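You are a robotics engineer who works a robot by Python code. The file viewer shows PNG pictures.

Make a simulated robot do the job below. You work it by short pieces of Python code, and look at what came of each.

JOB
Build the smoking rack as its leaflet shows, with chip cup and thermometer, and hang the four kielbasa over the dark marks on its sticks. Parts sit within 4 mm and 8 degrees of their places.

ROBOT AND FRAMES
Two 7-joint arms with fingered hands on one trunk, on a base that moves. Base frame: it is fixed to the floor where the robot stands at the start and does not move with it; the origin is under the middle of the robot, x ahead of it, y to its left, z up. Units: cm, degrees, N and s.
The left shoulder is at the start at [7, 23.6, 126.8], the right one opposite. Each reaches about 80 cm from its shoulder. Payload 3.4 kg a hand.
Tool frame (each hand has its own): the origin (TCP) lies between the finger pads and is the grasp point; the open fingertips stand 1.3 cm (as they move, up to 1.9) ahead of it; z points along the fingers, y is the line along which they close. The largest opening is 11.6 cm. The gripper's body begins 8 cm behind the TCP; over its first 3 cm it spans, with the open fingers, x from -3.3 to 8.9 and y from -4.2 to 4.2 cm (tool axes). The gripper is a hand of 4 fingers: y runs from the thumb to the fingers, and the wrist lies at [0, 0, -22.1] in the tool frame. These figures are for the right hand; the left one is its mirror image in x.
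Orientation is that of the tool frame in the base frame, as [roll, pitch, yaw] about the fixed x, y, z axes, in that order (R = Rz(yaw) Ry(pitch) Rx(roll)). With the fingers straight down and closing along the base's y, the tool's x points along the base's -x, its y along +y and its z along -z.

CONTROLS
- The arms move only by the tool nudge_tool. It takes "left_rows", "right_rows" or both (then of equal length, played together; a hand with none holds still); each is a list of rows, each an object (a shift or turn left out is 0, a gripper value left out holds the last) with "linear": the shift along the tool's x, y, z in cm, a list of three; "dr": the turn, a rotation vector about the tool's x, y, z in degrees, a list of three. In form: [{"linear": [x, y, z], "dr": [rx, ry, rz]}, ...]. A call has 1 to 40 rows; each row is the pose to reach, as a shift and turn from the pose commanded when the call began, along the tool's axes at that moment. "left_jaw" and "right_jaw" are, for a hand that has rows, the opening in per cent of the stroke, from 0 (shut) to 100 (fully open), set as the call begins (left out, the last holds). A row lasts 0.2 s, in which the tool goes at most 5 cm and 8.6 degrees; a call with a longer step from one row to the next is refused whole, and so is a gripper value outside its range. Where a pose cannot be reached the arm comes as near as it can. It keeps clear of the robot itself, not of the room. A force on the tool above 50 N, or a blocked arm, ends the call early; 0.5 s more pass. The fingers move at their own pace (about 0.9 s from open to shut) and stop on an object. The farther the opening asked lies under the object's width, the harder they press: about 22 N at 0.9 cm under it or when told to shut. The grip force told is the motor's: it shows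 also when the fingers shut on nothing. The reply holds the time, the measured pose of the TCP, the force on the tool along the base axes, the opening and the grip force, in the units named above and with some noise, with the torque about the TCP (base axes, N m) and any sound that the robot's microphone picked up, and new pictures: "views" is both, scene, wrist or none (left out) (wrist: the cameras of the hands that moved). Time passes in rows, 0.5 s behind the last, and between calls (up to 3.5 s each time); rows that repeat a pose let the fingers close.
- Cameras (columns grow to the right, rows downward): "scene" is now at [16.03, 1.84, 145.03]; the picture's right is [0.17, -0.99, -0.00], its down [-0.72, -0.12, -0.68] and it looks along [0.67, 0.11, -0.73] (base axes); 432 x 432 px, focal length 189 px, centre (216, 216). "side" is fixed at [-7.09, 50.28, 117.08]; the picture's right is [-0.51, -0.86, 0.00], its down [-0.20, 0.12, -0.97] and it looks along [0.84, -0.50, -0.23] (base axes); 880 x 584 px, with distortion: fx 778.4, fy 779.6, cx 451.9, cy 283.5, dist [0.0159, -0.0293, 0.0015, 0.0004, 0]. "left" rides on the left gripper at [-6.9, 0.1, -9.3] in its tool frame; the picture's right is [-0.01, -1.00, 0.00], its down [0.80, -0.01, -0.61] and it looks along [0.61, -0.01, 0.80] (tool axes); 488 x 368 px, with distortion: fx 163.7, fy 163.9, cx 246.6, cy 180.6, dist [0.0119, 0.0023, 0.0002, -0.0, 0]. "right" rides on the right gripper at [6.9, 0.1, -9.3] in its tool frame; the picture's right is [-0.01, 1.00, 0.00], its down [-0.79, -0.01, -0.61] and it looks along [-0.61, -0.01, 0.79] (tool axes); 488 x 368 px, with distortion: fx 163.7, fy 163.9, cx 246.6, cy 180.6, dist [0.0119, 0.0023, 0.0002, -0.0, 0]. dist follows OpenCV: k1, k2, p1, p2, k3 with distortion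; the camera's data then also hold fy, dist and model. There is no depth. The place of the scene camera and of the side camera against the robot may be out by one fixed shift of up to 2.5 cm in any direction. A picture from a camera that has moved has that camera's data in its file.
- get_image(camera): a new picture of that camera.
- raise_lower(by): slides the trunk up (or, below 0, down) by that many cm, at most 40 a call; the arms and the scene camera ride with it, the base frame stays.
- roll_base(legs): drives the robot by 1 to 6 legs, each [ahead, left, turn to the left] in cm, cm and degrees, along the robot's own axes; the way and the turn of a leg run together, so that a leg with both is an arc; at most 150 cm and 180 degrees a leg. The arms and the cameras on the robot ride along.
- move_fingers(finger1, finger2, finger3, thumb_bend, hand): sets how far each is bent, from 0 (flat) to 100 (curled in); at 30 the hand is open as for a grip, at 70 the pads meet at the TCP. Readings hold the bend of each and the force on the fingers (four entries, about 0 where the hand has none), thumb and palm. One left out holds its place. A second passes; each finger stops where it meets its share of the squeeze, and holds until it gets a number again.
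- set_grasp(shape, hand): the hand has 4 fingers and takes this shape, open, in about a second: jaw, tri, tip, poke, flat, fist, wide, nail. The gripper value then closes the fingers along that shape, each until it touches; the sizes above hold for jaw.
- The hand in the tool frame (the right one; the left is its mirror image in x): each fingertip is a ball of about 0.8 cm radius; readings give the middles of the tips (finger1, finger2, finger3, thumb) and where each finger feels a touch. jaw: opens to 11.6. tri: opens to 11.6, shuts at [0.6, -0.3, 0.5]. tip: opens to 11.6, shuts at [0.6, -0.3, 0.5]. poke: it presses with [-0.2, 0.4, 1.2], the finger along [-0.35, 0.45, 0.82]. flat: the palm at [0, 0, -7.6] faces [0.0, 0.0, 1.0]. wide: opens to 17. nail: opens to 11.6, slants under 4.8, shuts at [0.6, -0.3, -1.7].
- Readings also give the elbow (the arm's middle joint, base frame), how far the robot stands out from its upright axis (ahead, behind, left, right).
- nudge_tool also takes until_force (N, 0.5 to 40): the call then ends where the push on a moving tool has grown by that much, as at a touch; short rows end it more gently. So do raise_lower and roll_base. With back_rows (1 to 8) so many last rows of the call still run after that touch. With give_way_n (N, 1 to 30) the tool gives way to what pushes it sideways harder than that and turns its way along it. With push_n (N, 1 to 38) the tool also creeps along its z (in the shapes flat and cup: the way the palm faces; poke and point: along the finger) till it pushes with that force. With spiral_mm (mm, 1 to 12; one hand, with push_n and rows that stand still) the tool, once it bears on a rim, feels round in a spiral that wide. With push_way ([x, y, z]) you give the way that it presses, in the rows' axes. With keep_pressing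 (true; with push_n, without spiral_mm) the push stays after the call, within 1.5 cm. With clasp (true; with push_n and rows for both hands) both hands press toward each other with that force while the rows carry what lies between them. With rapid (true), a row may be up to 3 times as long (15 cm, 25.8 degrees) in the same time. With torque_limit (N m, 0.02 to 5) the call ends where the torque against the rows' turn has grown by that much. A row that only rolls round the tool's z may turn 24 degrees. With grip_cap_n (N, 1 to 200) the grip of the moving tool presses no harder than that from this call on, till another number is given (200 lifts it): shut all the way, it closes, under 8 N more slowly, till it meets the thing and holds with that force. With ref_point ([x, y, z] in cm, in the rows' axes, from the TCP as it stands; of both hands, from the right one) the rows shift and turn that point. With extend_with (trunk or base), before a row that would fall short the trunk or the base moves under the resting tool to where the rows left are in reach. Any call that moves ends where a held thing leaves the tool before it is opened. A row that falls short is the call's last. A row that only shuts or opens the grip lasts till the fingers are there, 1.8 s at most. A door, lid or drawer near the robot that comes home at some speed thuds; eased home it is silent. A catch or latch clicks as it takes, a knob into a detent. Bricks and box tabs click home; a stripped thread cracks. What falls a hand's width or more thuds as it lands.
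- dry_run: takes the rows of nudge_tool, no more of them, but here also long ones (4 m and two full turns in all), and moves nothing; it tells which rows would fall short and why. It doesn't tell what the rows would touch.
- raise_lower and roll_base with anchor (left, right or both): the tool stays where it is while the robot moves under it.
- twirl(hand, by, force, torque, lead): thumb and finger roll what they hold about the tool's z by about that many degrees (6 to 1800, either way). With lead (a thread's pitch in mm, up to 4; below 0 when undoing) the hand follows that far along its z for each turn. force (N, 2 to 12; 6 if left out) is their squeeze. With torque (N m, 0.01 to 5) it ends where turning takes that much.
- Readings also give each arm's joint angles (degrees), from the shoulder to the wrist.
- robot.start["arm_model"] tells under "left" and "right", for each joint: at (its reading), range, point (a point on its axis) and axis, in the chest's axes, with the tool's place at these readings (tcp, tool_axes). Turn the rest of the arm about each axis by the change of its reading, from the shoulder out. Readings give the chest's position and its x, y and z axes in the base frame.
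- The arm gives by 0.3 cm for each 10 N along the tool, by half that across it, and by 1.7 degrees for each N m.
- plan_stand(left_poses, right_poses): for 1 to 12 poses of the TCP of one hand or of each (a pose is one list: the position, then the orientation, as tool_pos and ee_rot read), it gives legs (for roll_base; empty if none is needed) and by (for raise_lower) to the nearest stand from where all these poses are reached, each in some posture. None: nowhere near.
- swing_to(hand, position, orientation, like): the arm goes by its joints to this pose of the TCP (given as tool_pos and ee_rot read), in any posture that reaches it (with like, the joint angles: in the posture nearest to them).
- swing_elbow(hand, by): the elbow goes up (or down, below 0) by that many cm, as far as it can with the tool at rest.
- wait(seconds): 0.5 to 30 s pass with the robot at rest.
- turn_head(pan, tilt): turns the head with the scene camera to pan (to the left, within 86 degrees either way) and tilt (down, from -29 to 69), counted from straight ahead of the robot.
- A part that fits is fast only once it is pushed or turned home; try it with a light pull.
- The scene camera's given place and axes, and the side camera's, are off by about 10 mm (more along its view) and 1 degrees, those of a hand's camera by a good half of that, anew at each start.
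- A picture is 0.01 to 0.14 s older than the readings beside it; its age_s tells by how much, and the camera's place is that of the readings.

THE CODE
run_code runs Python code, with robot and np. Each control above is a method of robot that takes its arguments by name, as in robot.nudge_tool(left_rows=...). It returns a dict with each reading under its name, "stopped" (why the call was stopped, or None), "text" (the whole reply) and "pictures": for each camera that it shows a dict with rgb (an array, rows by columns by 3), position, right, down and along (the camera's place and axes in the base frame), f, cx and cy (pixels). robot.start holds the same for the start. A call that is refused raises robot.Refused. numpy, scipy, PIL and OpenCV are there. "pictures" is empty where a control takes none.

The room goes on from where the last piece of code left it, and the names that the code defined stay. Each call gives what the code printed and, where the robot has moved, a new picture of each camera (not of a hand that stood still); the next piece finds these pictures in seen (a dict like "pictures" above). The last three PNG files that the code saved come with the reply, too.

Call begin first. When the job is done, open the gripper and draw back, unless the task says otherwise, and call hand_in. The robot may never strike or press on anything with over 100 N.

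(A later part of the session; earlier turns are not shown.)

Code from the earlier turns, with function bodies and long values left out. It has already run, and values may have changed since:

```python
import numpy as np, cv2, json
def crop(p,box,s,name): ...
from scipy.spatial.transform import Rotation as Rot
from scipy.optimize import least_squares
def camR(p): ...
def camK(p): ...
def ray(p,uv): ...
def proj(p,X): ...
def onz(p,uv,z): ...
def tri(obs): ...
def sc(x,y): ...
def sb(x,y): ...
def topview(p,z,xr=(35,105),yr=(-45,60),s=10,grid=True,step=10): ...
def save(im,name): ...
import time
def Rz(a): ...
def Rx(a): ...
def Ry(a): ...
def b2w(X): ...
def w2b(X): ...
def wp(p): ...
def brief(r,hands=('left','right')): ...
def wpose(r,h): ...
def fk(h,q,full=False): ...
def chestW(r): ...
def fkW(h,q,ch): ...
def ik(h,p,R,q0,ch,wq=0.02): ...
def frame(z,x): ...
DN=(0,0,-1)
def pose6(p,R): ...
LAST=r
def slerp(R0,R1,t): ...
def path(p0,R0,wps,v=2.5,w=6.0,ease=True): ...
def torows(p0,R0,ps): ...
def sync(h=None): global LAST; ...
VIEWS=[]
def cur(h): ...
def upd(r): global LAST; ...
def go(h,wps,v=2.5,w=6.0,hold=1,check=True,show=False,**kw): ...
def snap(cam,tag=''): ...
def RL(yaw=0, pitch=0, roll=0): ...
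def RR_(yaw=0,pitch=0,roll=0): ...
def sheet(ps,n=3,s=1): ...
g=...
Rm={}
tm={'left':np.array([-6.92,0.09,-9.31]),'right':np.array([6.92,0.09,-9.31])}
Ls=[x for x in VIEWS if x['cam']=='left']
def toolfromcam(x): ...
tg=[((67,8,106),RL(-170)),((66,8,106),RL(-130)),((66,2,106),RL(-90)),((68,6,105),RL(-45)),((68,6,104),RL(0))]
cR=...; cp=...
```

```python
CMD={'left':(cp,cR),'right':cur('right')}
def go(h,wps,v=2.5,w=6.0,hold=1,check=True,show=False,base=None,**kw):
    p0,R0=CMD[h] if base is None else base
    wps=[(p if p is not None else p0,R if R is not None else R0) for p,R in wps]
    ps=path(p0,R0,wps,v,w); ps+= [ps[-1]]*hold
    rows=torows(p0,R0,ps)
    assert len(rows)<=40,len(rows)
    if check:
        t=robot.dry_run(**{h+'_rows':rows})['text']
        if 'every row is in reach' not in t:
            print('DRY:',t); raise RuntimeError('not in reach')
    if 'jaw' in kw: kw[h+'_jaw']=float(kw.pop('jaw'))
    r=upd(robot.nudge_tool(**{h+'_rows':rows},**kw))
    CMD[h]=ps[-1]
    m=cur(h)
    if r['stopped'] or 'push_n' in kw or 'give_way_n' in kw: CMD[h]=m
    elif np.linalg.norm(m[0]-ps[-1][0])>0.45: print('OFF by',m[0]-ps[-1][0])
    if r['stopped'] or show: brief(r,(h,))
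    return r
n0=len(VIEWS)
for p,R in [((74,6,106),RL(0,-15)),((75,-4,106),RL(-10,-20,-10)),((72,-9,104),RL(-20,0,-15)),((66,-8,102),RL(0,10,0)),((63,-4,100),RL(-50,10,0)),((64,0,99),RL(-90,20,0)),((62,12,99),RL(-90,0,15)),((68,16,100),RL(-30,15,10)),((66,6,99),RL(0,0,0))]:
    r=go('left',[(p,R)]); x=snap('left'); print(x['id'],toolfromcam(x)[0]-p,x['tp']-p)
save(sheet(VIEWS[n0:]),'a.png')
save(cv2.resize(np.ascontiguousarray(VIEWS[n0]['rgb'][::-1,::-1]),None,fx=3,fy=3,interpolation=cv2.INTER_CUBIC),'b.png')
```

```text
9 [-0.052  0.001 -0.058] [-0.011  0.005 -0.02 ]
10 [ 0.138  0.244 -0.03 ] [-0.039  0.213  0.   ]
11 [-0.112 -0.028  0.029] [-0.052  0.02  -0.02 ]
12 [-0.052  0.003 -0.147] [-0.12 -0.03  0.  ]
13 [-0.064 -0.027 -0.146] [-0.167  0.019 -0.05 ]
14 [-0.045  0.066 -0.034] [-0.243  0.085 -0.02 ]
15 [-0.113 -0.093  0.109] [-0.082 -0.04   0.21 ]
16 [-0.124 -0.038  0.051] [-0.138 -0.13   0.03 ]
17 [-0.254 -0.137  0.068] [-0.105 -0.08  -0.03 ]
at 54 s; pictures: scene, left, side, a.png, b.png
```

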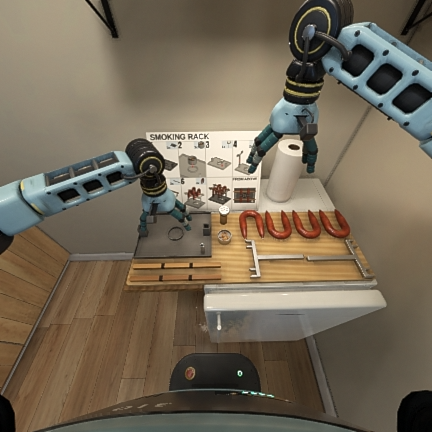

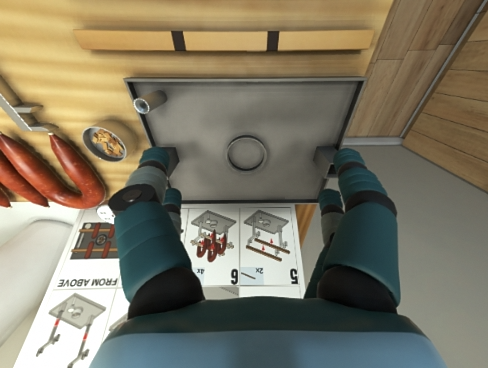

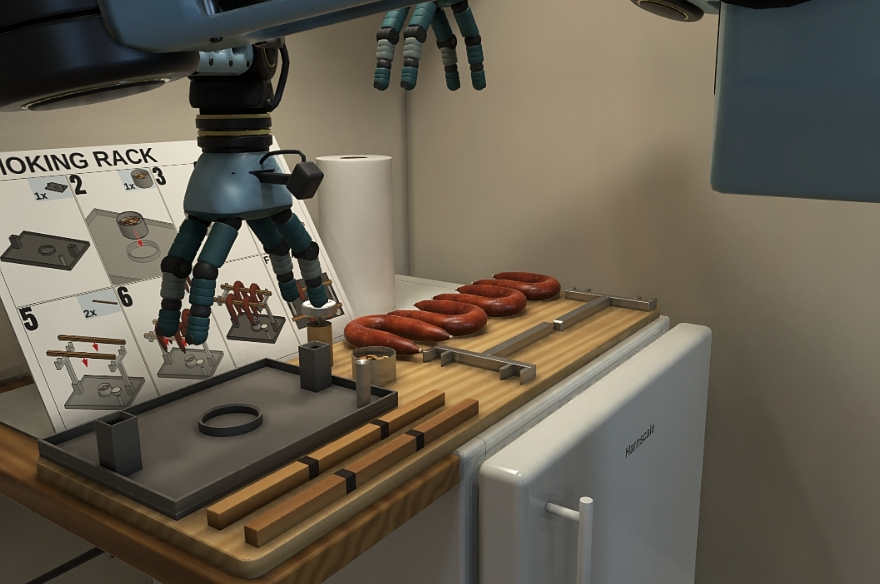

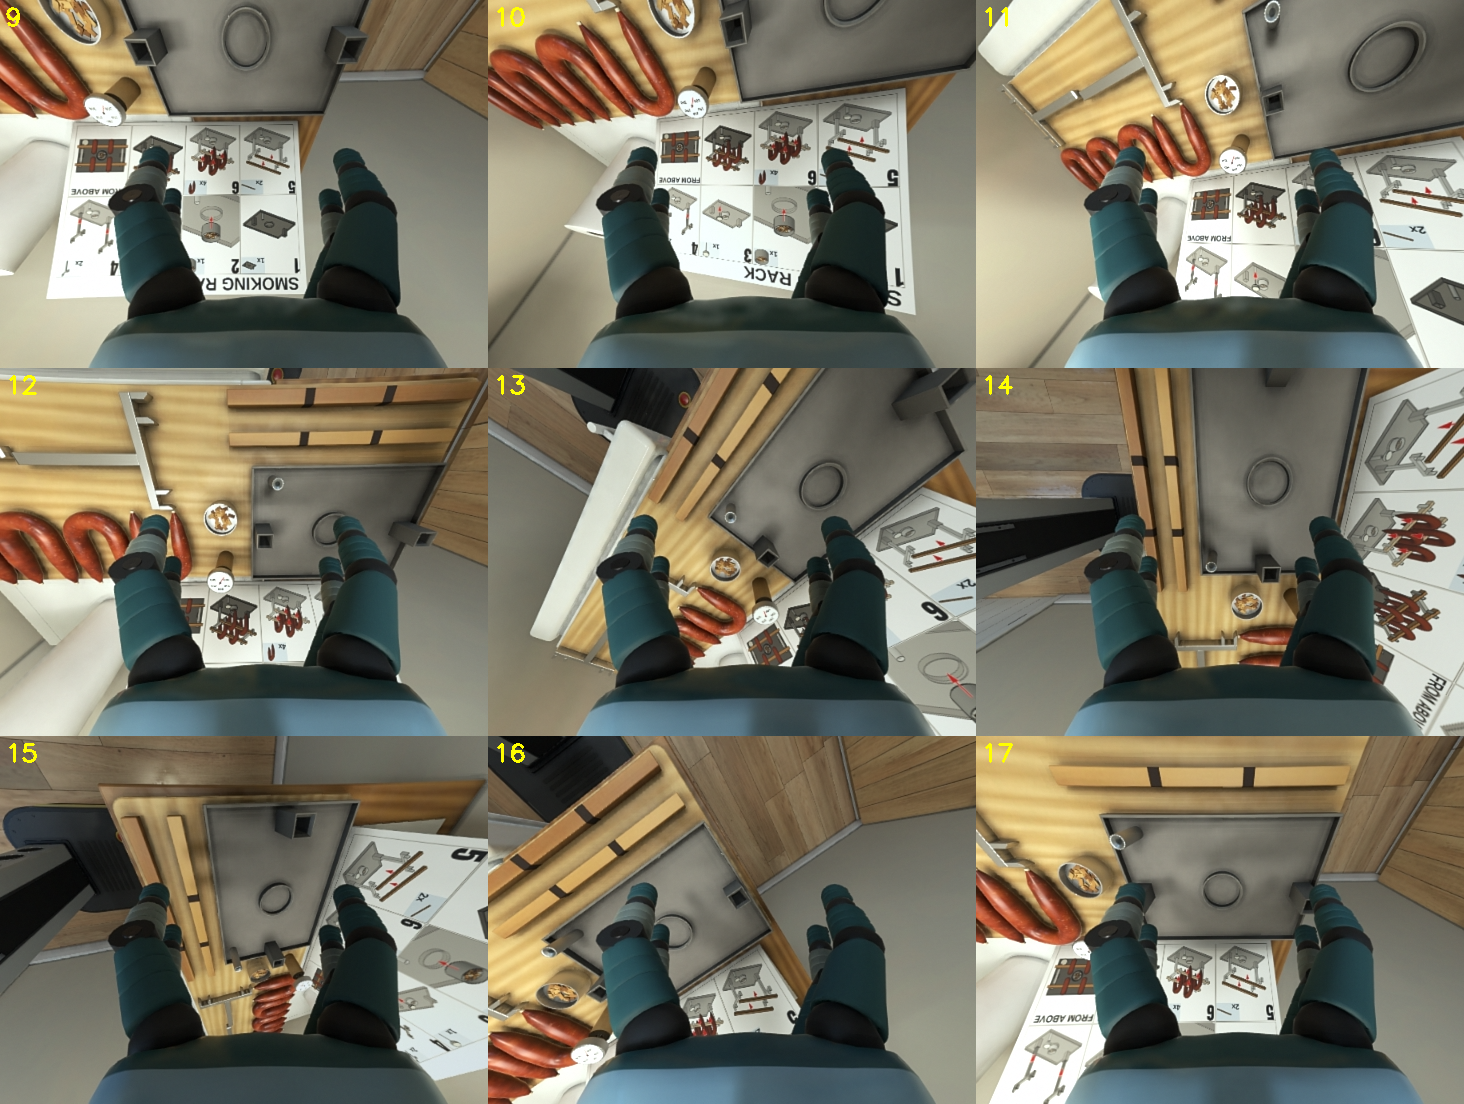

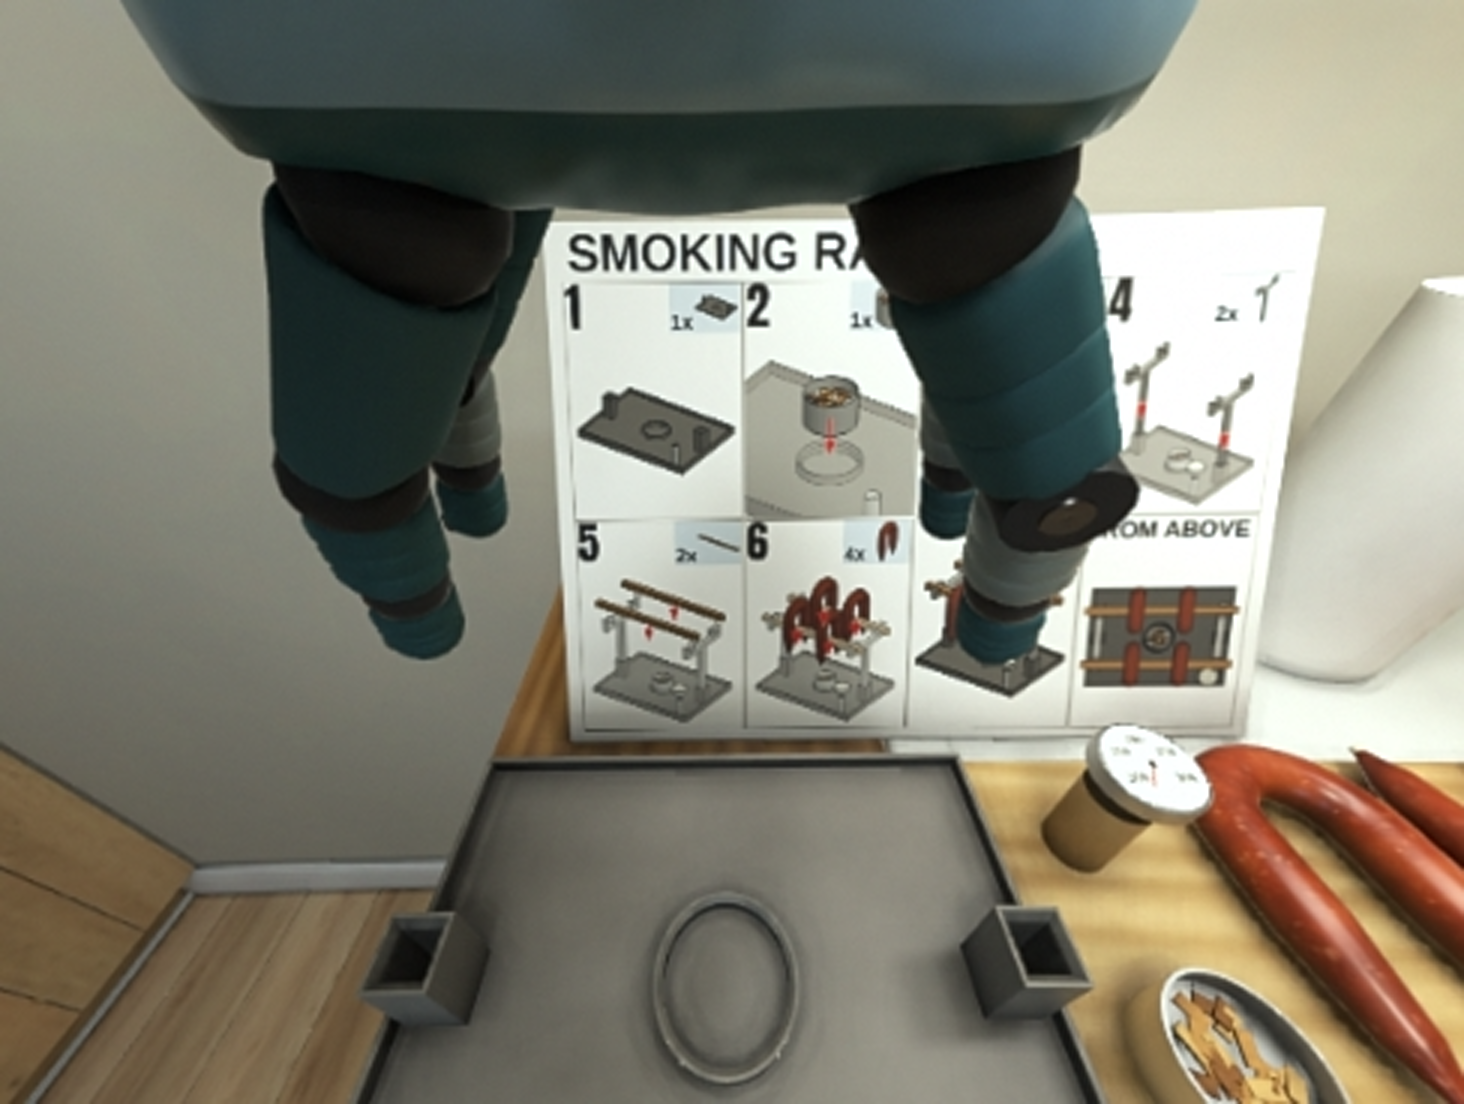

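```python
go('left',[((64,8,108),RL(0)),((58,24,112),RL(0))])
n0=len(VIEWS)
for p,R in [((66,-22,106),RR_(0)),((68,-12,104),RR_(15,-10,10)),((66,-8,103),RR_(50,0,0)),((64,-14,102),RR_(90,10,0)),((66,-24,102),RR_(130,0,0)),((66,-28,102),RR_(180,0,0)),((64,-34,102),RR_(230,0,0)),((63,-38,102),RR_(270,0,0))]:
    r=go('right',[(p,R)]); x=snap('right'); print(x['id'],x['tp']-p,b2w(r['right_elbow']),r['right_joint angles'])
    if b2w(r['right_elbow'])[1]<-53: break
save(sheet(VIEWS[n0:]),'a.png')
```

```text
18 [-0.109  0.03   0.06 ] [ 46.857 -45.765 125.53 ] [86.9, 36.9, -83.3, 94.4, -92.1, 95.0, 147.3]
19 [-0.072  0.409  0.11 ] [ 48.285 -42.164 123.76 ] [82.1, 27.9, -81.9, 91.5, -97.4, 80.4, 136.5]
20 [-0.202 -0.016  0.13 ] [ 50.505 -34.571 124.7  ] [85.8, 12.2, -86.8, 78.7, -94.6, 91.2, 106.0]
21 [-0.028 -0.011  0.17 ] [ 50.032 -37.502 125.68 ] [87.6, 18.4, -91.7, 87.7, -95.8, 96.4, 69.0]
22 [-0.064 -0.08   0.18 ] [ 45.807 -47.509 125.75 ] [87.7, 40.8, -91.1, 95.8, -91.9, 87.3, 14.9]
23 [ 0.005 -0.008  0.12 ] [ 44.392 -49.309 126.07 ] [87.2, 46.4, -90.7, 96.7, -92.1, 87.5, -39.7]
24 [-0.059  0.004  0.18 ] [ 40.245 -53.559 125.89 ] [86.5, 58.1, -89.9, 102.8, -92.4, 87.3, -95.2]
at 71 s; pictures: scene, right, left, side, a.png
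```

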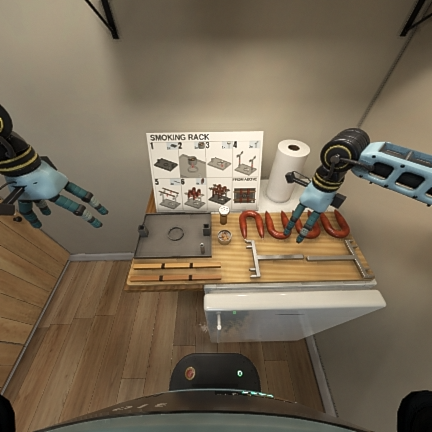

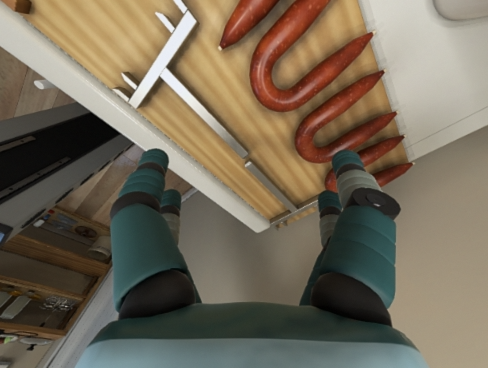

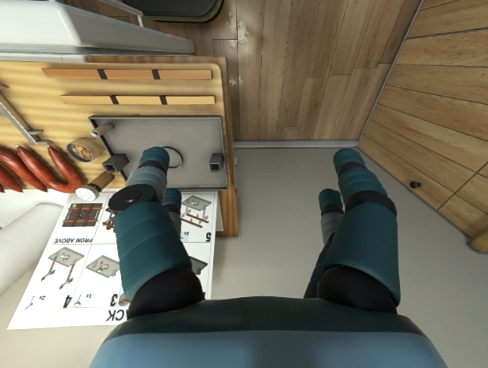

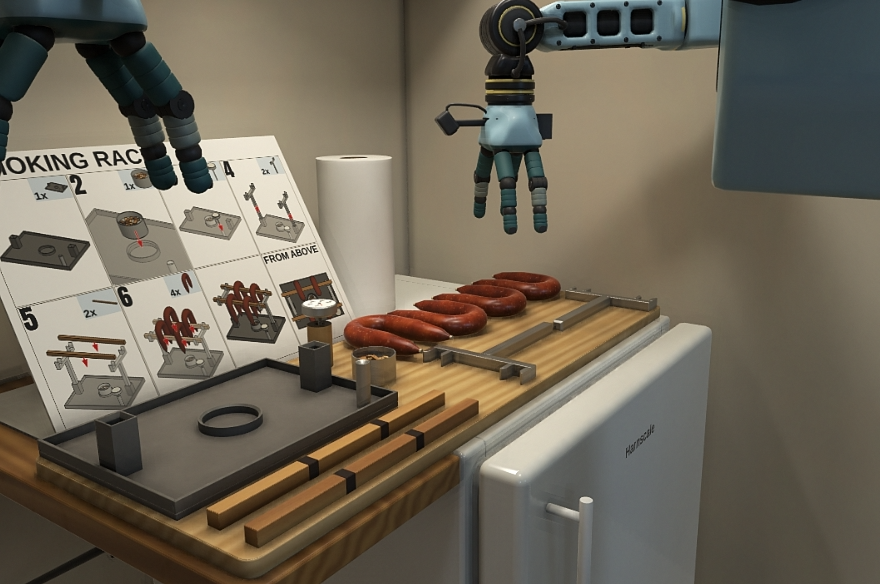

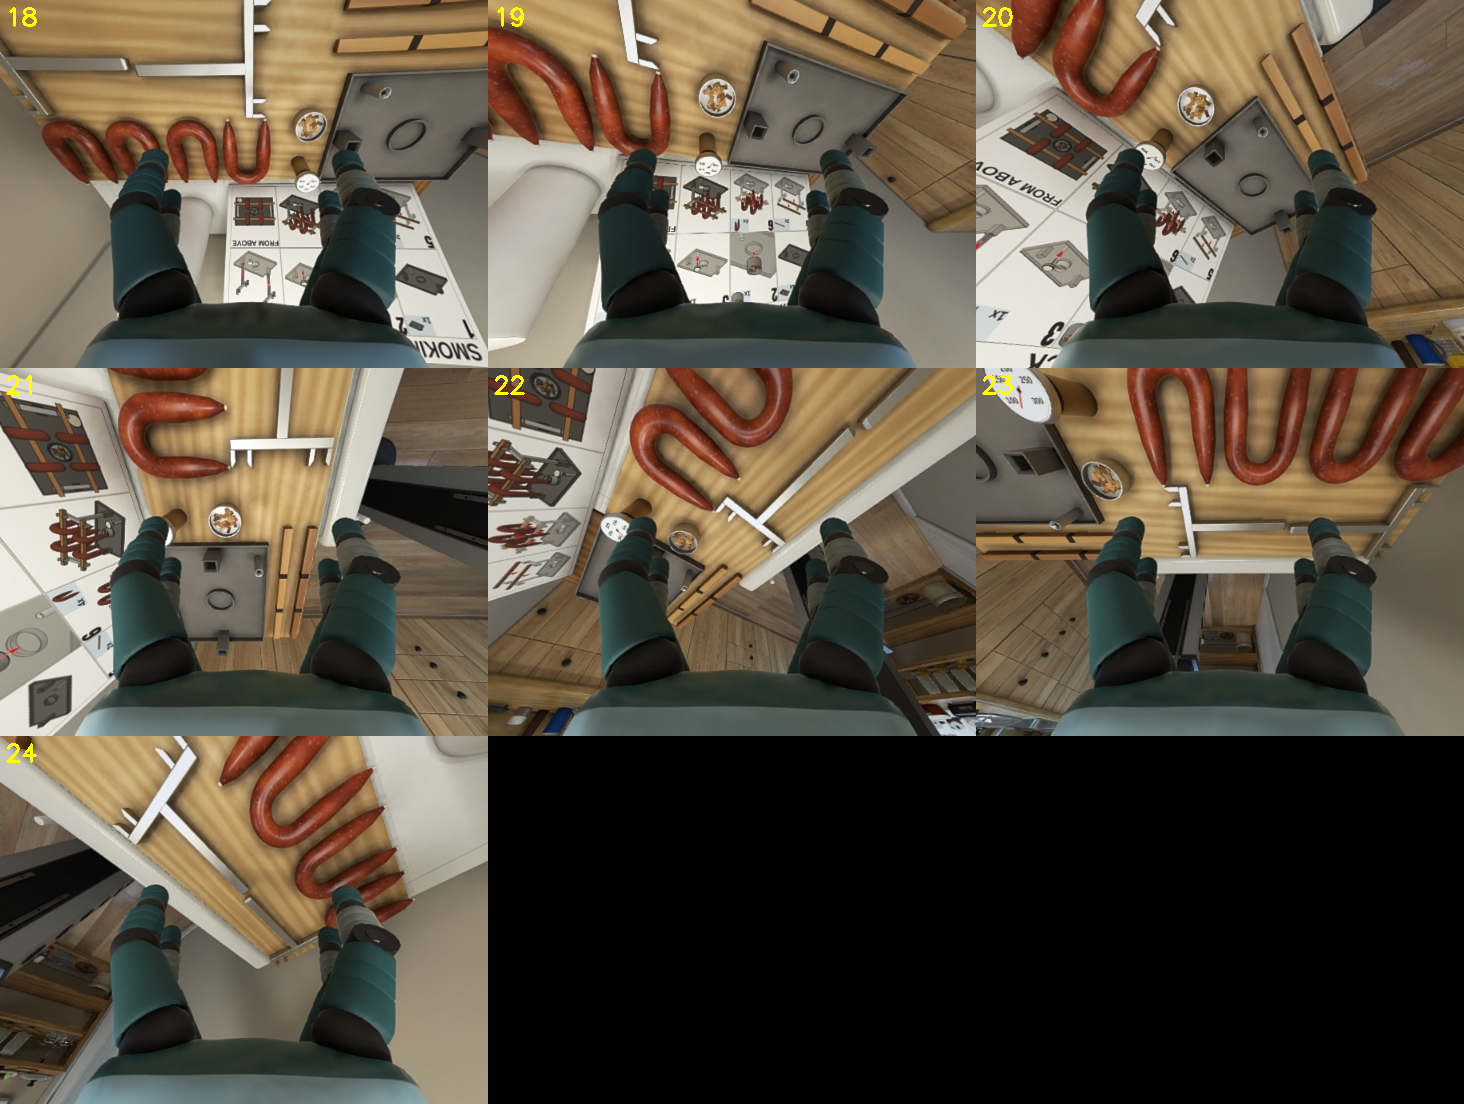

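```python
def projf(p,pts):
    Xc=(pts-p['position'])@camR(p).T
    K,d=camK(p)
    z=np.maximum(Xc[...,2],1e-3)
    x=Xc[...,0]/z;y=Xc[...,1]/z;r2=x*x+y*y
    k=1+d[0]*r2+d[1]*r2*r2
    u=K[0,0]*(x*k+2*d[2]*x*y+d[3]*(r2+2*x*x))+K[0,2]; v=K[1,1]*(y*k+d[2]*(r2+2*y*y)+2*d[3]*x*y)+K[1,2]
    bad=(Xc[...,2]<=0.1)|(r2>(6 if K[0,0]<400 else 1)); u=np.where(bad,-50,u)
    return np.stack([u,v],-1)
def planeview(p,O,A,B,W,H,s,img=None):
    a=(np.arange(W))/s;b=(np.arange(H))/s
    pts=np.array(O)+a[None,:,None]*np.array(A)+b[:,None,None]*np.array(B)
    uv=projf(p,pts).astype('f4')
    return cv2.remap(np.ascontiguousarray(p['rgb'] if img is None else img),uv[...,0],uv[...,1],cv2.INTER_CUBIC),uv
def handmask(p):
    m=np.full(p['rgb'].shape[:2],255,np.uint8)
    if p['cam'] in('left','right'):
        for poly in ([(138,143),(172,143),(172,185),(186,185),(190,260),(207,295),(110,330),(104,195),(128,170)],[(328,143),(362,143),(403,198),(404,330),(298,297),(315,250),(315,185),(328,185)],[(85,368),(110,315),(200,292),(330,292),(410,315),(450,368)]):
            cv2.fillPoly(m,[np.array(poly,np.int32)],0)
    return m
# leaflet plane from three corners
V=VIEWS
def b9(x,y): return (487-((x+.5)/3-.5),367-((y+.5)/3-.5))
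c1=tri([(V[9],b9(1325,207)),(V[3],(262,131))]);c2=tri([(V[9],b9(545,210)),(V[3],(147,132))]);c3=tri([(V[9],b9(572,740)),(V[3],(157,211))])
print(c1,c2,c3)
sift=cv2.SIFT_create(contrastThreshold=0.02)
def feats_raw(p):
    g=cv2.cvtColor(np.ascontiguousarray(p['rgb']),cv2.COLOR_RGB2GRAY)
    g=cv2.resize(g,None,fx=2,fy=2,interpolation=cv2.INTER_CUBIC); m=cv2.resize(handmask(p),None,fx=2,fy=2,interpolation=cv2.INTER_NEAREST)
    k,d=sift.detectAndCompute(g,m); return (np.array([a.pt for a in k])-.75)/2,d
F={i:feats_raw(V[i]) for i in (8,9,10,11,17)}
pts=[]
for i,j in [(9,17),(9,10),(10,11),(8,9),(8,10),(10,17)]:
    for a,b in cv2.BFMatcher().knnMatch(F[i][1],F[j][1],k=2):
        if a.distance<.7*b.distance:
            X,e=tri([(V[i],F[i][0][a.queryIdx]),(V[j],F[j][0][a.trainIdx])])
            if max(e)<1.5 and 80<X[0]<100 and -26<X[1]<18 and 88<X[2]<115: pts.append(X)
pts=np.array(pts);print(len(pts))
A=np.c_[pts[:,1],pts[:,2]-88,np.ones(len(pts))]
s=least_squares(lambda c:A@c-pts[:,0],[0,.6,81],loss='soft_l1',f_scale=.2);print(s.x,np.median(abs(s.fun)))
```

```text
(array([ 97.013, -24.566, 112.02 ]), [4.5, 2.0]) (array([ 98.315,  16.176, 111.709]), [1.8, 0.8]) (array([78.03 , 13.348, 92.148]), [1.6, 0.6])
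713
[ 0.026  0.518 85.364] 0.46466497603744017
at 71 s; pictures: none, as the robot has not moved
```

```python
import itertools
from scipy.sparse import lil_matrix
Rs=[x for x in VIEWS if x['cam']=='right']
Rm['right']=Rot.from_matrix([x['tR'].T@camR(x).T for x in Rs]).mean().as_matrix()
print(np.mean([x['tR'].T@(x['position']-x['tp']) for x in Rs],0),np.mean([x['tR'].T@(x['position']-x['tp']) for x in VIEWS if x['cam']=='left'],0))
def feats_plane(p,O,A,B,W,H,s):
    im,uv=planeview(p,O,A,B,W,H,s)
    m=cv2.remap(handmask(p),uv[...,0],uv[...,1],cv2.INTER_NEAREST); m=cv2.erode(m,np.ones((15,15),np.uint8))
    k,d=sift.detectAndCompute(cv2.cvtColor(im,cv2.COLOR_RGB2GRAY),m)
    if not k: return np.zeros((0,2)),np.zeros((0,128),'f4')
    ab=(np.array([a.pt for a in k])-.25)/s
    return projf(p,np.array(O)+ab[:,:1]*np.array(A)+ab[:,1:]*np.array(B)),d
nb=np.array([-.518,0,-1]);nb/=np.linalg.norm(nb)
PL=[((99,19,114),(0,-1,0),nb,460,330,10),((84,22,88.6),(0,-1,0),(-1,0,0),800,340,10)]
def normpts(p,uv):
    K,d=camK(p); return cv2.undistortPoints(np.array(uv,float).reshape(-1,1,2),K,d).reshape(-1,2)
use=[x for x in VIEWS if x['cam']!='scene']
FF={x['id']:[feats_plane(x,*pl) for pl in PL] for x in use}
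MM=[]
for a,b in itertools.combinations(use,2):
    for k in range(2):
        fa,fb=FF[a['id']][k],FF[b['id']][k]
        if len(fa[0])<3 or len(fb[0])<3: continue
        seen_=set()
        for m1,m2 in cv2.BFMatcher().knnMatch(fa[1],fb[1],k=2):
            if m1.distance<.7*m2.distance:
                ua,ub=fa[0][m1.queryIdx],fb[0][m1.trainIdx]
                key=tuple(ua.round(1))
                if key in seen_: continue
                seen_.add(key); MM.append((a['id'],b['id'],k,*ua,*ub))
MM=np.array(MM);print(len(MM),np.bincount(MM[:,2].astype(int)))
ia=MM[:,0].astype(int);ib=MM[:,1].astype(int)
na=np.ones((len(MM),3));nb_=np.ones((len(MM),3))
for x in use:
    s_=ia==x['id']
    if s_.any(): na[s_,:2]=normpts(x,MM[s_,3:5])
    s_=ib==x['id']
    if s_.any(): nb_[s_,:2]=normpts(x,MM[s_,5:7])
NV=len(VIEWS); ff=np.array([x['f'] for x in VIEWS]); ff[ff>400]=400
def poses(par,mode,dv=None):
    C=np.zeros((NV,3));R=np.zeros((NV,3,3))
    for x in VIEWS[:NV]:
        i=x['id'];c=x['cam']
        if c in('left','right'):
            if mode=='cam': tp,tR=toolfromcam(x)
            elif mode=='tool': tp,tR=x['tp'],x['tR']
            else:
                a,b=toolfromcam(x); tp=(a+x['tp'])/2;tR=slerp(b,x['tR'],.5)
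            d=par[0:6] if c=='left' else par[6:12]
            C[i]=tp+tR@(tm[c]+d[:3]); R[i]=tR@Rot.from_rotvec(np.radians(d[3:])).as_matrix()@Rm[c]
        else:
            d=par[12:18] if c=='side' else np.zeros(6)
            C[i]=x['position']+d[:3];R[i]=Rot.from_rotvec(np.radians(d[3:])).as_matrix()@camR(x).T
        if dv is not None:
            C[i]+=dv[i,:3];R[i]=Rot.from_rotvec(np.radians(dv[i,3:])).as_matrix()@R[i]
    return C,R
def resid(C,R,sel,lp=None,ret=False):
    a=np.einsum('nij,nj->ni',R[ia[sel]],na[sel]);b=np.einsum('nij,nj->ni',R[ib[sel]],nb_[sel]);Ca=C[ia[sel]];Cb=C[ib[sel]]
    a/=np.linalg.norm(a,axis=1)[:,None];b/=np.linalg.norm(b,axis=1)[:,None]
    w=Cb-Ca;ab=(a*b).sum(1);den=np.maximum(1-ab*ab,1e-5)
    ta=((w*a).sum(1)-ab*(w*b).sum(1))/den;tb=(ab*(w*a).sum(1)-(w*b).sum(1))/den
    X=(Ca+a*ta[:,None]+Cb+b*tb[:,None])/2
    n=np.cross(a,b);n/=np.linalg.norm(n,axis=1)[:,None]+1e-9
    e=(w*n).sum(1)/np.sqrt((ta/ff[ia[sel]])**2+(tb/ff[ib[sel]])**2+1e-6)
    if ret: return e,X
    if lp is None: return e
    L=MM[sel,2]==0
    N=np.array([1,-lp[0],-lp[1]]);d0=lp[2]-88*lp[1]
    sa=(d0-Ca[L]@N)/(a[L]@N);sb_=(d0-Cb[L]@N)/(b[L]@N)
    D=(Ca[L]+a[L]*sa[:,None])-(Cb[L]+b[L]*sb_[:,None])
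    sig=np.sqrt((sa/ff[ia[sel]][L])**2+(sb_/ff[ib[sel]][L])**2)*1.3
    return np.r_[e[~L],D[:,1]/sig,np.hypot(1,lp[1])*D[:,2]/sig]
allsel=np.ones(len(MM),bool)
e,X=resid(*poses(np.zeros(18),'cam'),allsel,ret=True)
sel=(abs(e)<12)&(X[:,2]>84)&(X[:,2]<116)&(X[:,0]>48)&(X[:,0]<104)&((MM[:,2]==0)|(X[:,2]<96)&(X[:,0]<83))
print(sel.sum())
SOL={}
for mode in ('cam','tool','avg'):
    x0=np.r_[np.zeros(18),0.02,.52,85]
    for fs in (3,.5):
        s=least_squares(lambda z:resid(*poses(z[:18],mode),sel,z[18:]),x0,loss='cauchy',f_scale=fs);x0=s.x
    SOL[mode]=s.x; print(mode,np.median(abs(s.fun)),s.cost,'\n',s.x[:18].reshape(3,6),s.x[18:])
```

```text
[ 6.917  0.131 -9.309] [-6.907  0.073 -9.293]
21483 [15534  5949]
14323
cam 0.25393889273227077 2584.929916430982 
 [[-0.763  0.417 -0.453  0.385  0.266 -0.259]
 [ 0.957 -0.098 -0.34   0.612 -0.452 -0.703]
 [-1.221 -0.566 -0.152  0.721 -0.213  0.614]] [-0.023  0.573 83.27 ]
tool 0.20011758131849755 2404.2788198338394 
 [[-0.781  0.313 -0.369  0.233  0.284 -0.156]
 [ 0.809 -0.269 -0.352  0.342 -0.164 -0.871]
 [-0.883 -0.528 -0.003  0.623  0.038  0.514]] [-0.022  0.581 83.185]
avg 0.19117928420046953 2342.9152692876837 
 [[-0.771  0.366 -0.43   0.308  0.263 -0.197]
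 [ 0.873 -0.187 -0.364  0.469 -0.293 -0.786]
 [-1.031 -0.543 -0.059  0.675 -0.085  0.55 ]] [-0.023  0.577 83.211]
at 71 s; pictures: none, as the robot has not moved
```

```python
x0=SOL['avg'].copy()
e,X=resid(*poses(x0[:18],'avg'),allsel,ret=True)
Lf=MM[:,2]==0
dpl=X[:,0]-(x0[18]*X[:,1]+x0[19]*(X[:,2]-88)+x0[20])
sel=(abs(e)<2)&np.where(Lf,abs(dpl)<1.0,(X[:,2]>86)&(X[:,2]<96)&(X[:,0]<83)&(X[:,0]>48))
print(sel.sum(),(sel&Lf).sum())
side_ids=[x['id'] for x in VIEWS[:NV] if x['cam'] not in('left','right')]
def fun(z):
    dv=z[21:].reshape(NV,6).copy(); pr=(dv/np.array([.06]*3+[.08]*3)).ravel(); dv[side_ids]=0
    e=resid(*poses(z[:18],'avg',dv),sel,z[18:21])/.3
    e=np.sign(e)*np.sqrt(np.log1p(e*e))*.35
    return np.r_[e,pr]
t=time.time();s=least_squares(fun,np.r_[x0,np.zeros(NV*6)],max_nfev=15);print(time.time()-t)
Z=s.x;CAL=Z[:18].copy();print(CAL.reshape(3,6),Z[18:21]);dv=Z[21:].reshape(NV,6);print(dv.std(0))
cov=np.linalg.inv(s.jac.T@s.jac);print(np.sqrt(np.diag(cov))[:18].reshape(3,6))
Cc,Rc=poses(CAL,'avg',dv)
print(np.median(abs(resid(Cc,Rc,sel,Z[18:21]))))
def mk(x,C,R):
    q=dict(x);q['position']=C;q['right'],q['down'],q['along']=R.T;return q
CV={i:mk(VIEWS[i],Cc[i],Rc[i]) for i in range(NV)}
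def cal(x):
    c=x['cam']
    if c in('left','right'):
        a,b=toolfromcam(x); tp=(a+x['tp'])/2;tR=slerp(b,x['tR'],.5); d=CAL[0:6] if c=='left' else CAL[6:12]
        q=mk(x,tp+tR@(tm[c]+d[:3]),tR@Rot.from_rotvec(np.radians(d[3:])).as_matrix()@Rm[c]); q['tp'],q['tR']=tp,tR; return q
    d=CAL[12:18] if c=='side' else np.zeros(6)
    return mk(x,x['position']+d[:3],Rot.from_rotvec(np.radians(d[3:])).as_matrix()@camR(x).T)
def shot(cam,tag=''):
    x=snap(cam,tag); CV[x['id']]=cal(x); return CV[x['id']]
e,X=resid(Cc,Rc,sel&~Lf,ret=True); h,ed=np.histogram(X[:,2],np.arange(86,96,.2));print(list(zip(ed.round(1),h)))
```

```text
12413 9581
25.45963144302368
[[-0.767  0.362 -0.431  0.329  0.252 -0.071]
 [ 0.795 -0.213 -0.387  0.422 -0.143 -0.722]
 [-0.797 -0.343 -0.161  0.59  -0.083  0.349]] [-0.017  0.578 83.222]
[0.018 0.042 0.027 0.026 0.021 0.044]
[[0.033 0.03  0.088 0.042 0.054 0.068]
 [0.042 0.038 0.097 0.055 0.075 0.077]
 [0.219 0.153 0.209 0.076 0.128 0.128]]
0.07097368105414943
[(np.float64(86.0), np.int64(19)), (np.float64(86.2), np.int64(42)), (np.float64(86.4), np.int64(105)), (np.float64(86.6), np.int64(155)), (np.float64(86.8), np.int64(125)), (np.float64(87.0), np.int64(142)), (np.float64(87.2), np.int64(137)), (np.float64(87.4), np.int64(127)), (np.float64(87.6), np.int64(171)), (np.float64(87.8), np.int64(241)), (np.float64(88.0), np.int64(335)), (np.float64(88.2), np.int64(208)), (np.float64(88.4), np.int64(127)), (np.float64(88.6), np.int64(161)), (np.float64(88.8), np.int64(118)), (np.float64(89.0), np.int64(80)), (np.float64(89.2), np.int64(46)), (np.float64(89.4), np.int64(29)), (np.float64(89.6), np.int64(29)), (np.float64(89.8), np.int64(8)), (np.float64(90.0), np.int64(18)), (np.float64(90.2), np.int64(10)), (np.float64(90.4), np.int64(15)), (np.float64(90.6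), np.int64(8)), (np.float64(90.8), np.int64(8)), (np.float64(91.0), np.int64(11)), (np.float64(91.2), np.int64(9)), (np.float64(91.4), np.int64(13)), (np.float64(91.6), np.int64(19)), (np.float64(91.8), np.int64(12)), (np.float64(92.0), np.int64(12)), (np.float64(92.2), np.int64(7)), (np.float64(92.4), np.int64(11)), (np.float64(92.6), np.int64(12)), (np.float64(92.8), np.int64(6)), (np.float64(93.0), np.int64(10)), (np.float64(93.2), np.int64(3)), (np.float64(93.4), np.int64(8)), (np.float64(93.6), np.int64(7)), (np.float64(93.8), np.int64(19)), (np.float64(94.0), np.int64(150)), (np.float64(94.2), np.int64(29)), (np.float64(94.4), np.int64(5)), (np.float64(94.6), np.int64(3)), (np.float64(94.8), np.int64(3)), (np.float64(95.0), np.int64(2)), (np.float64(95.2), np.int64(0)), (np.float64(95.4), np.int64(1)), (np.float64(95.6), np.int64(1))]
at 71 s; pictures: none, as the robot has not moved
```

```python
def patch(p,c,half=4,s=36,step=1):
    im=topview(p,c[2],xr=(c[0]-half,c[0]+half),yr=(c[1]-half,c[1]+half),s=s,step=step)
    cv2.putText(im,str(p['id']),(im.shape[1]-40,im.shape[0]-8),0,.6,(255,255,0),2); return im
def patches(ids,c,half=4,s=36,step=1,n=5):
    ims=[patch(CV[i] if isinstance(i,int) else i,c,half,s,step) for i in ids]
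    while len(ims)%n: ims.append(np.zeros_like(ims[0]))
    return np.vstack([np.hstack(ims[i:i+n]) for i in range(0,len(ims),n)])
def zsweep(ids,c,half,zs,s=20):
    out=[]
    for z in zs:
        G=[cv2.cvtColor(topview(CV[i],z,xr=(c[0]-half,c[0]+half),yr=(c[1]-half,c[1]+half),s=s,grid=False),cv2.COLOR_RGB2GRAY).astype('f4') for i in ids]
        G=[g-cv2.GaussianBlur(g,(0,0),s*.3) for g in G];G=np.array([g.ravel()/np.linalg.norm(g) for g in G])
        out.append(((G@G.T).sum()-len(ids))/(len(ids)*(len(ids)-1)))
    out=np.array(out);return round(float(zs[out.argmax()]),2),round(float(out.max()),2)
zs=np.arange(85,96,.1)
print('ring',zsweep([4,5,6,8,9,13,14,17],(70,6),3.5,zs))
print('cup',zsweep([8,11,12,13,14,19,20,21],(67.3,-10.5),2.6,zs))
print('tube',zsweep([8,11,12,13,14,19,20,21],(62.5,-3.3),1.2,zs))
print('sockR',zsweep([4,8,9,10,12,13,19,20],(70,-4.5),1.6,zs))
print('sockL',zsweep([4,5,7,8,9,15,16],(70,17),1.6,zs))
print('thermo',zsweep([4,9,10,11,12,13,19],(75,-10.5),2,zs))
print('stick',zsweep([7,8,12,13,15,16,17],(57.5,9),1.5,zs))
print('board',zsweep([11,12,18,21,22,23,24],(65,-28),2,zs),zsweep([8,12,13,14,18,19,20,21],(61,-13),2,zs))
save(np.vstack([patches([4,6,8,14,17],(70,6,88)),patches([8,12,13,19,21],(67.3,-10.5,90)),patches([4,9,11,12,19],(75,-10.5,94.1))]),'a.png')
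```

```text
ring (88.2, 0.59)
cup (88.7, 0.55)
tube (91.8, 0.69)
sockR (91.9, 0.63)
sockL (92.0, 0.52)
thermo (86.7, 0.79)
stick (95.8, nan)
board (86.6, 0.6) (86.7, 0.73)
at 71 s; pictures: a.png
```

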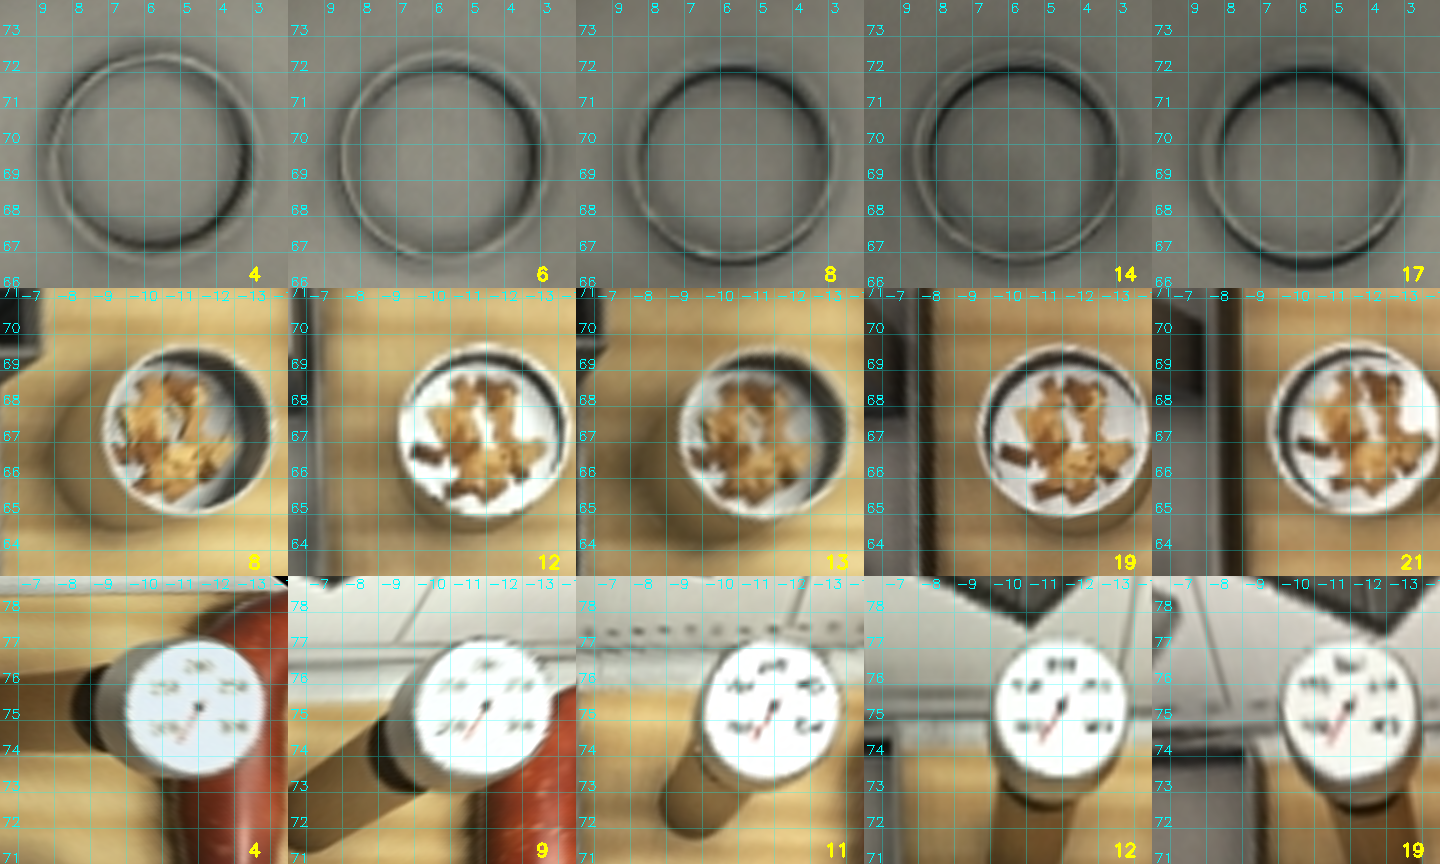

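```python
save(np.vstack([patches([8,12,13,19,20],(62.5,-3.5,91.8),2,72,.5),patches([4,9,12,13,19],(70,-5,91.9),2,72,.5),patches([4,5,8,9,15],(70,16.5,91.9),2,72,.5),patches([4,6,8,14,17],(69.65,5.7,88.15),3.2,45,.5)]),'a.png')
def wire(p,curves,box=None,s=4,col=(0,255,0)):
    if box is None:
        uv=projf(p,np.vstack(curves)); box=[int(uv[:,0].min()-12),int(uv[:,1].min()-12),int(uv[:,0].max()+12),int(uv[:,1].max()+12)]
    H,W=p['rgb'].shape[:2]; x0,y0,x1,y1=max(box[0],0),max(box[1],0),min(box[2],W),min(box[3],H)
    im=cv2.resize(np.ascontiguousarray(p['rgb'][y0:y1,x0:x1]),None,fx=s,fy=s,interpolation=cv2.INTER_CUBIC); ov=im.copy()
    for c in curves:
        uv=(projf(p,np.array(c,float))-[x0,y0]+.5)*s-.5
        cv2.polylines(ov,[np.round(uv*16).astype(np.int32)],False,col,1,cv2.LINE_AA,4)
    return cv2.addWeighted(im,.35,ov,.65,0)
def circ(c,r,n=48):
    t=np.linspace(0,2*np.pi,n); return np.array(c)+r*np.c_[np.cos(t),np.sin(t),0*t]
def boxw(c,size,R=np.eye(3)):
    c=np.array(c,float);h=np.array(size)/2;out=[]
    for ax in range(3):
        o=[a for a in range(3) if a!=ax]
        for s1 in(-1,1):
            for s2 in(-1,1):
                e=np.zeros((2,3));e[:,ax]=[-h[ax],h[ax]];e[:,o[0]]=s1*h[o[0]];e[:,o[1]]=s2*h[o[1]];out.append(c+e@R.T)
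    return out
cur_=[circ((67.35,-11.95,89.8),2.35),circ((67.35,-11.95,86.7),2.35),circ((75.4,-12,94.1),1.95),circ((75.4,-12,92.9),1.95),circ((75.4,-12,86.7),1.3),circ((75.4,-12,91.6),1.3),circ((69.65,5.7,88.15),2.9),circ((69.65,5.7,87.2),2.9)]
save(wire(CV[2],cur_,box=(180,280,420,450),s=6),'b.png')
```

```text
at 71 s; pictures: a.png, b.png
```

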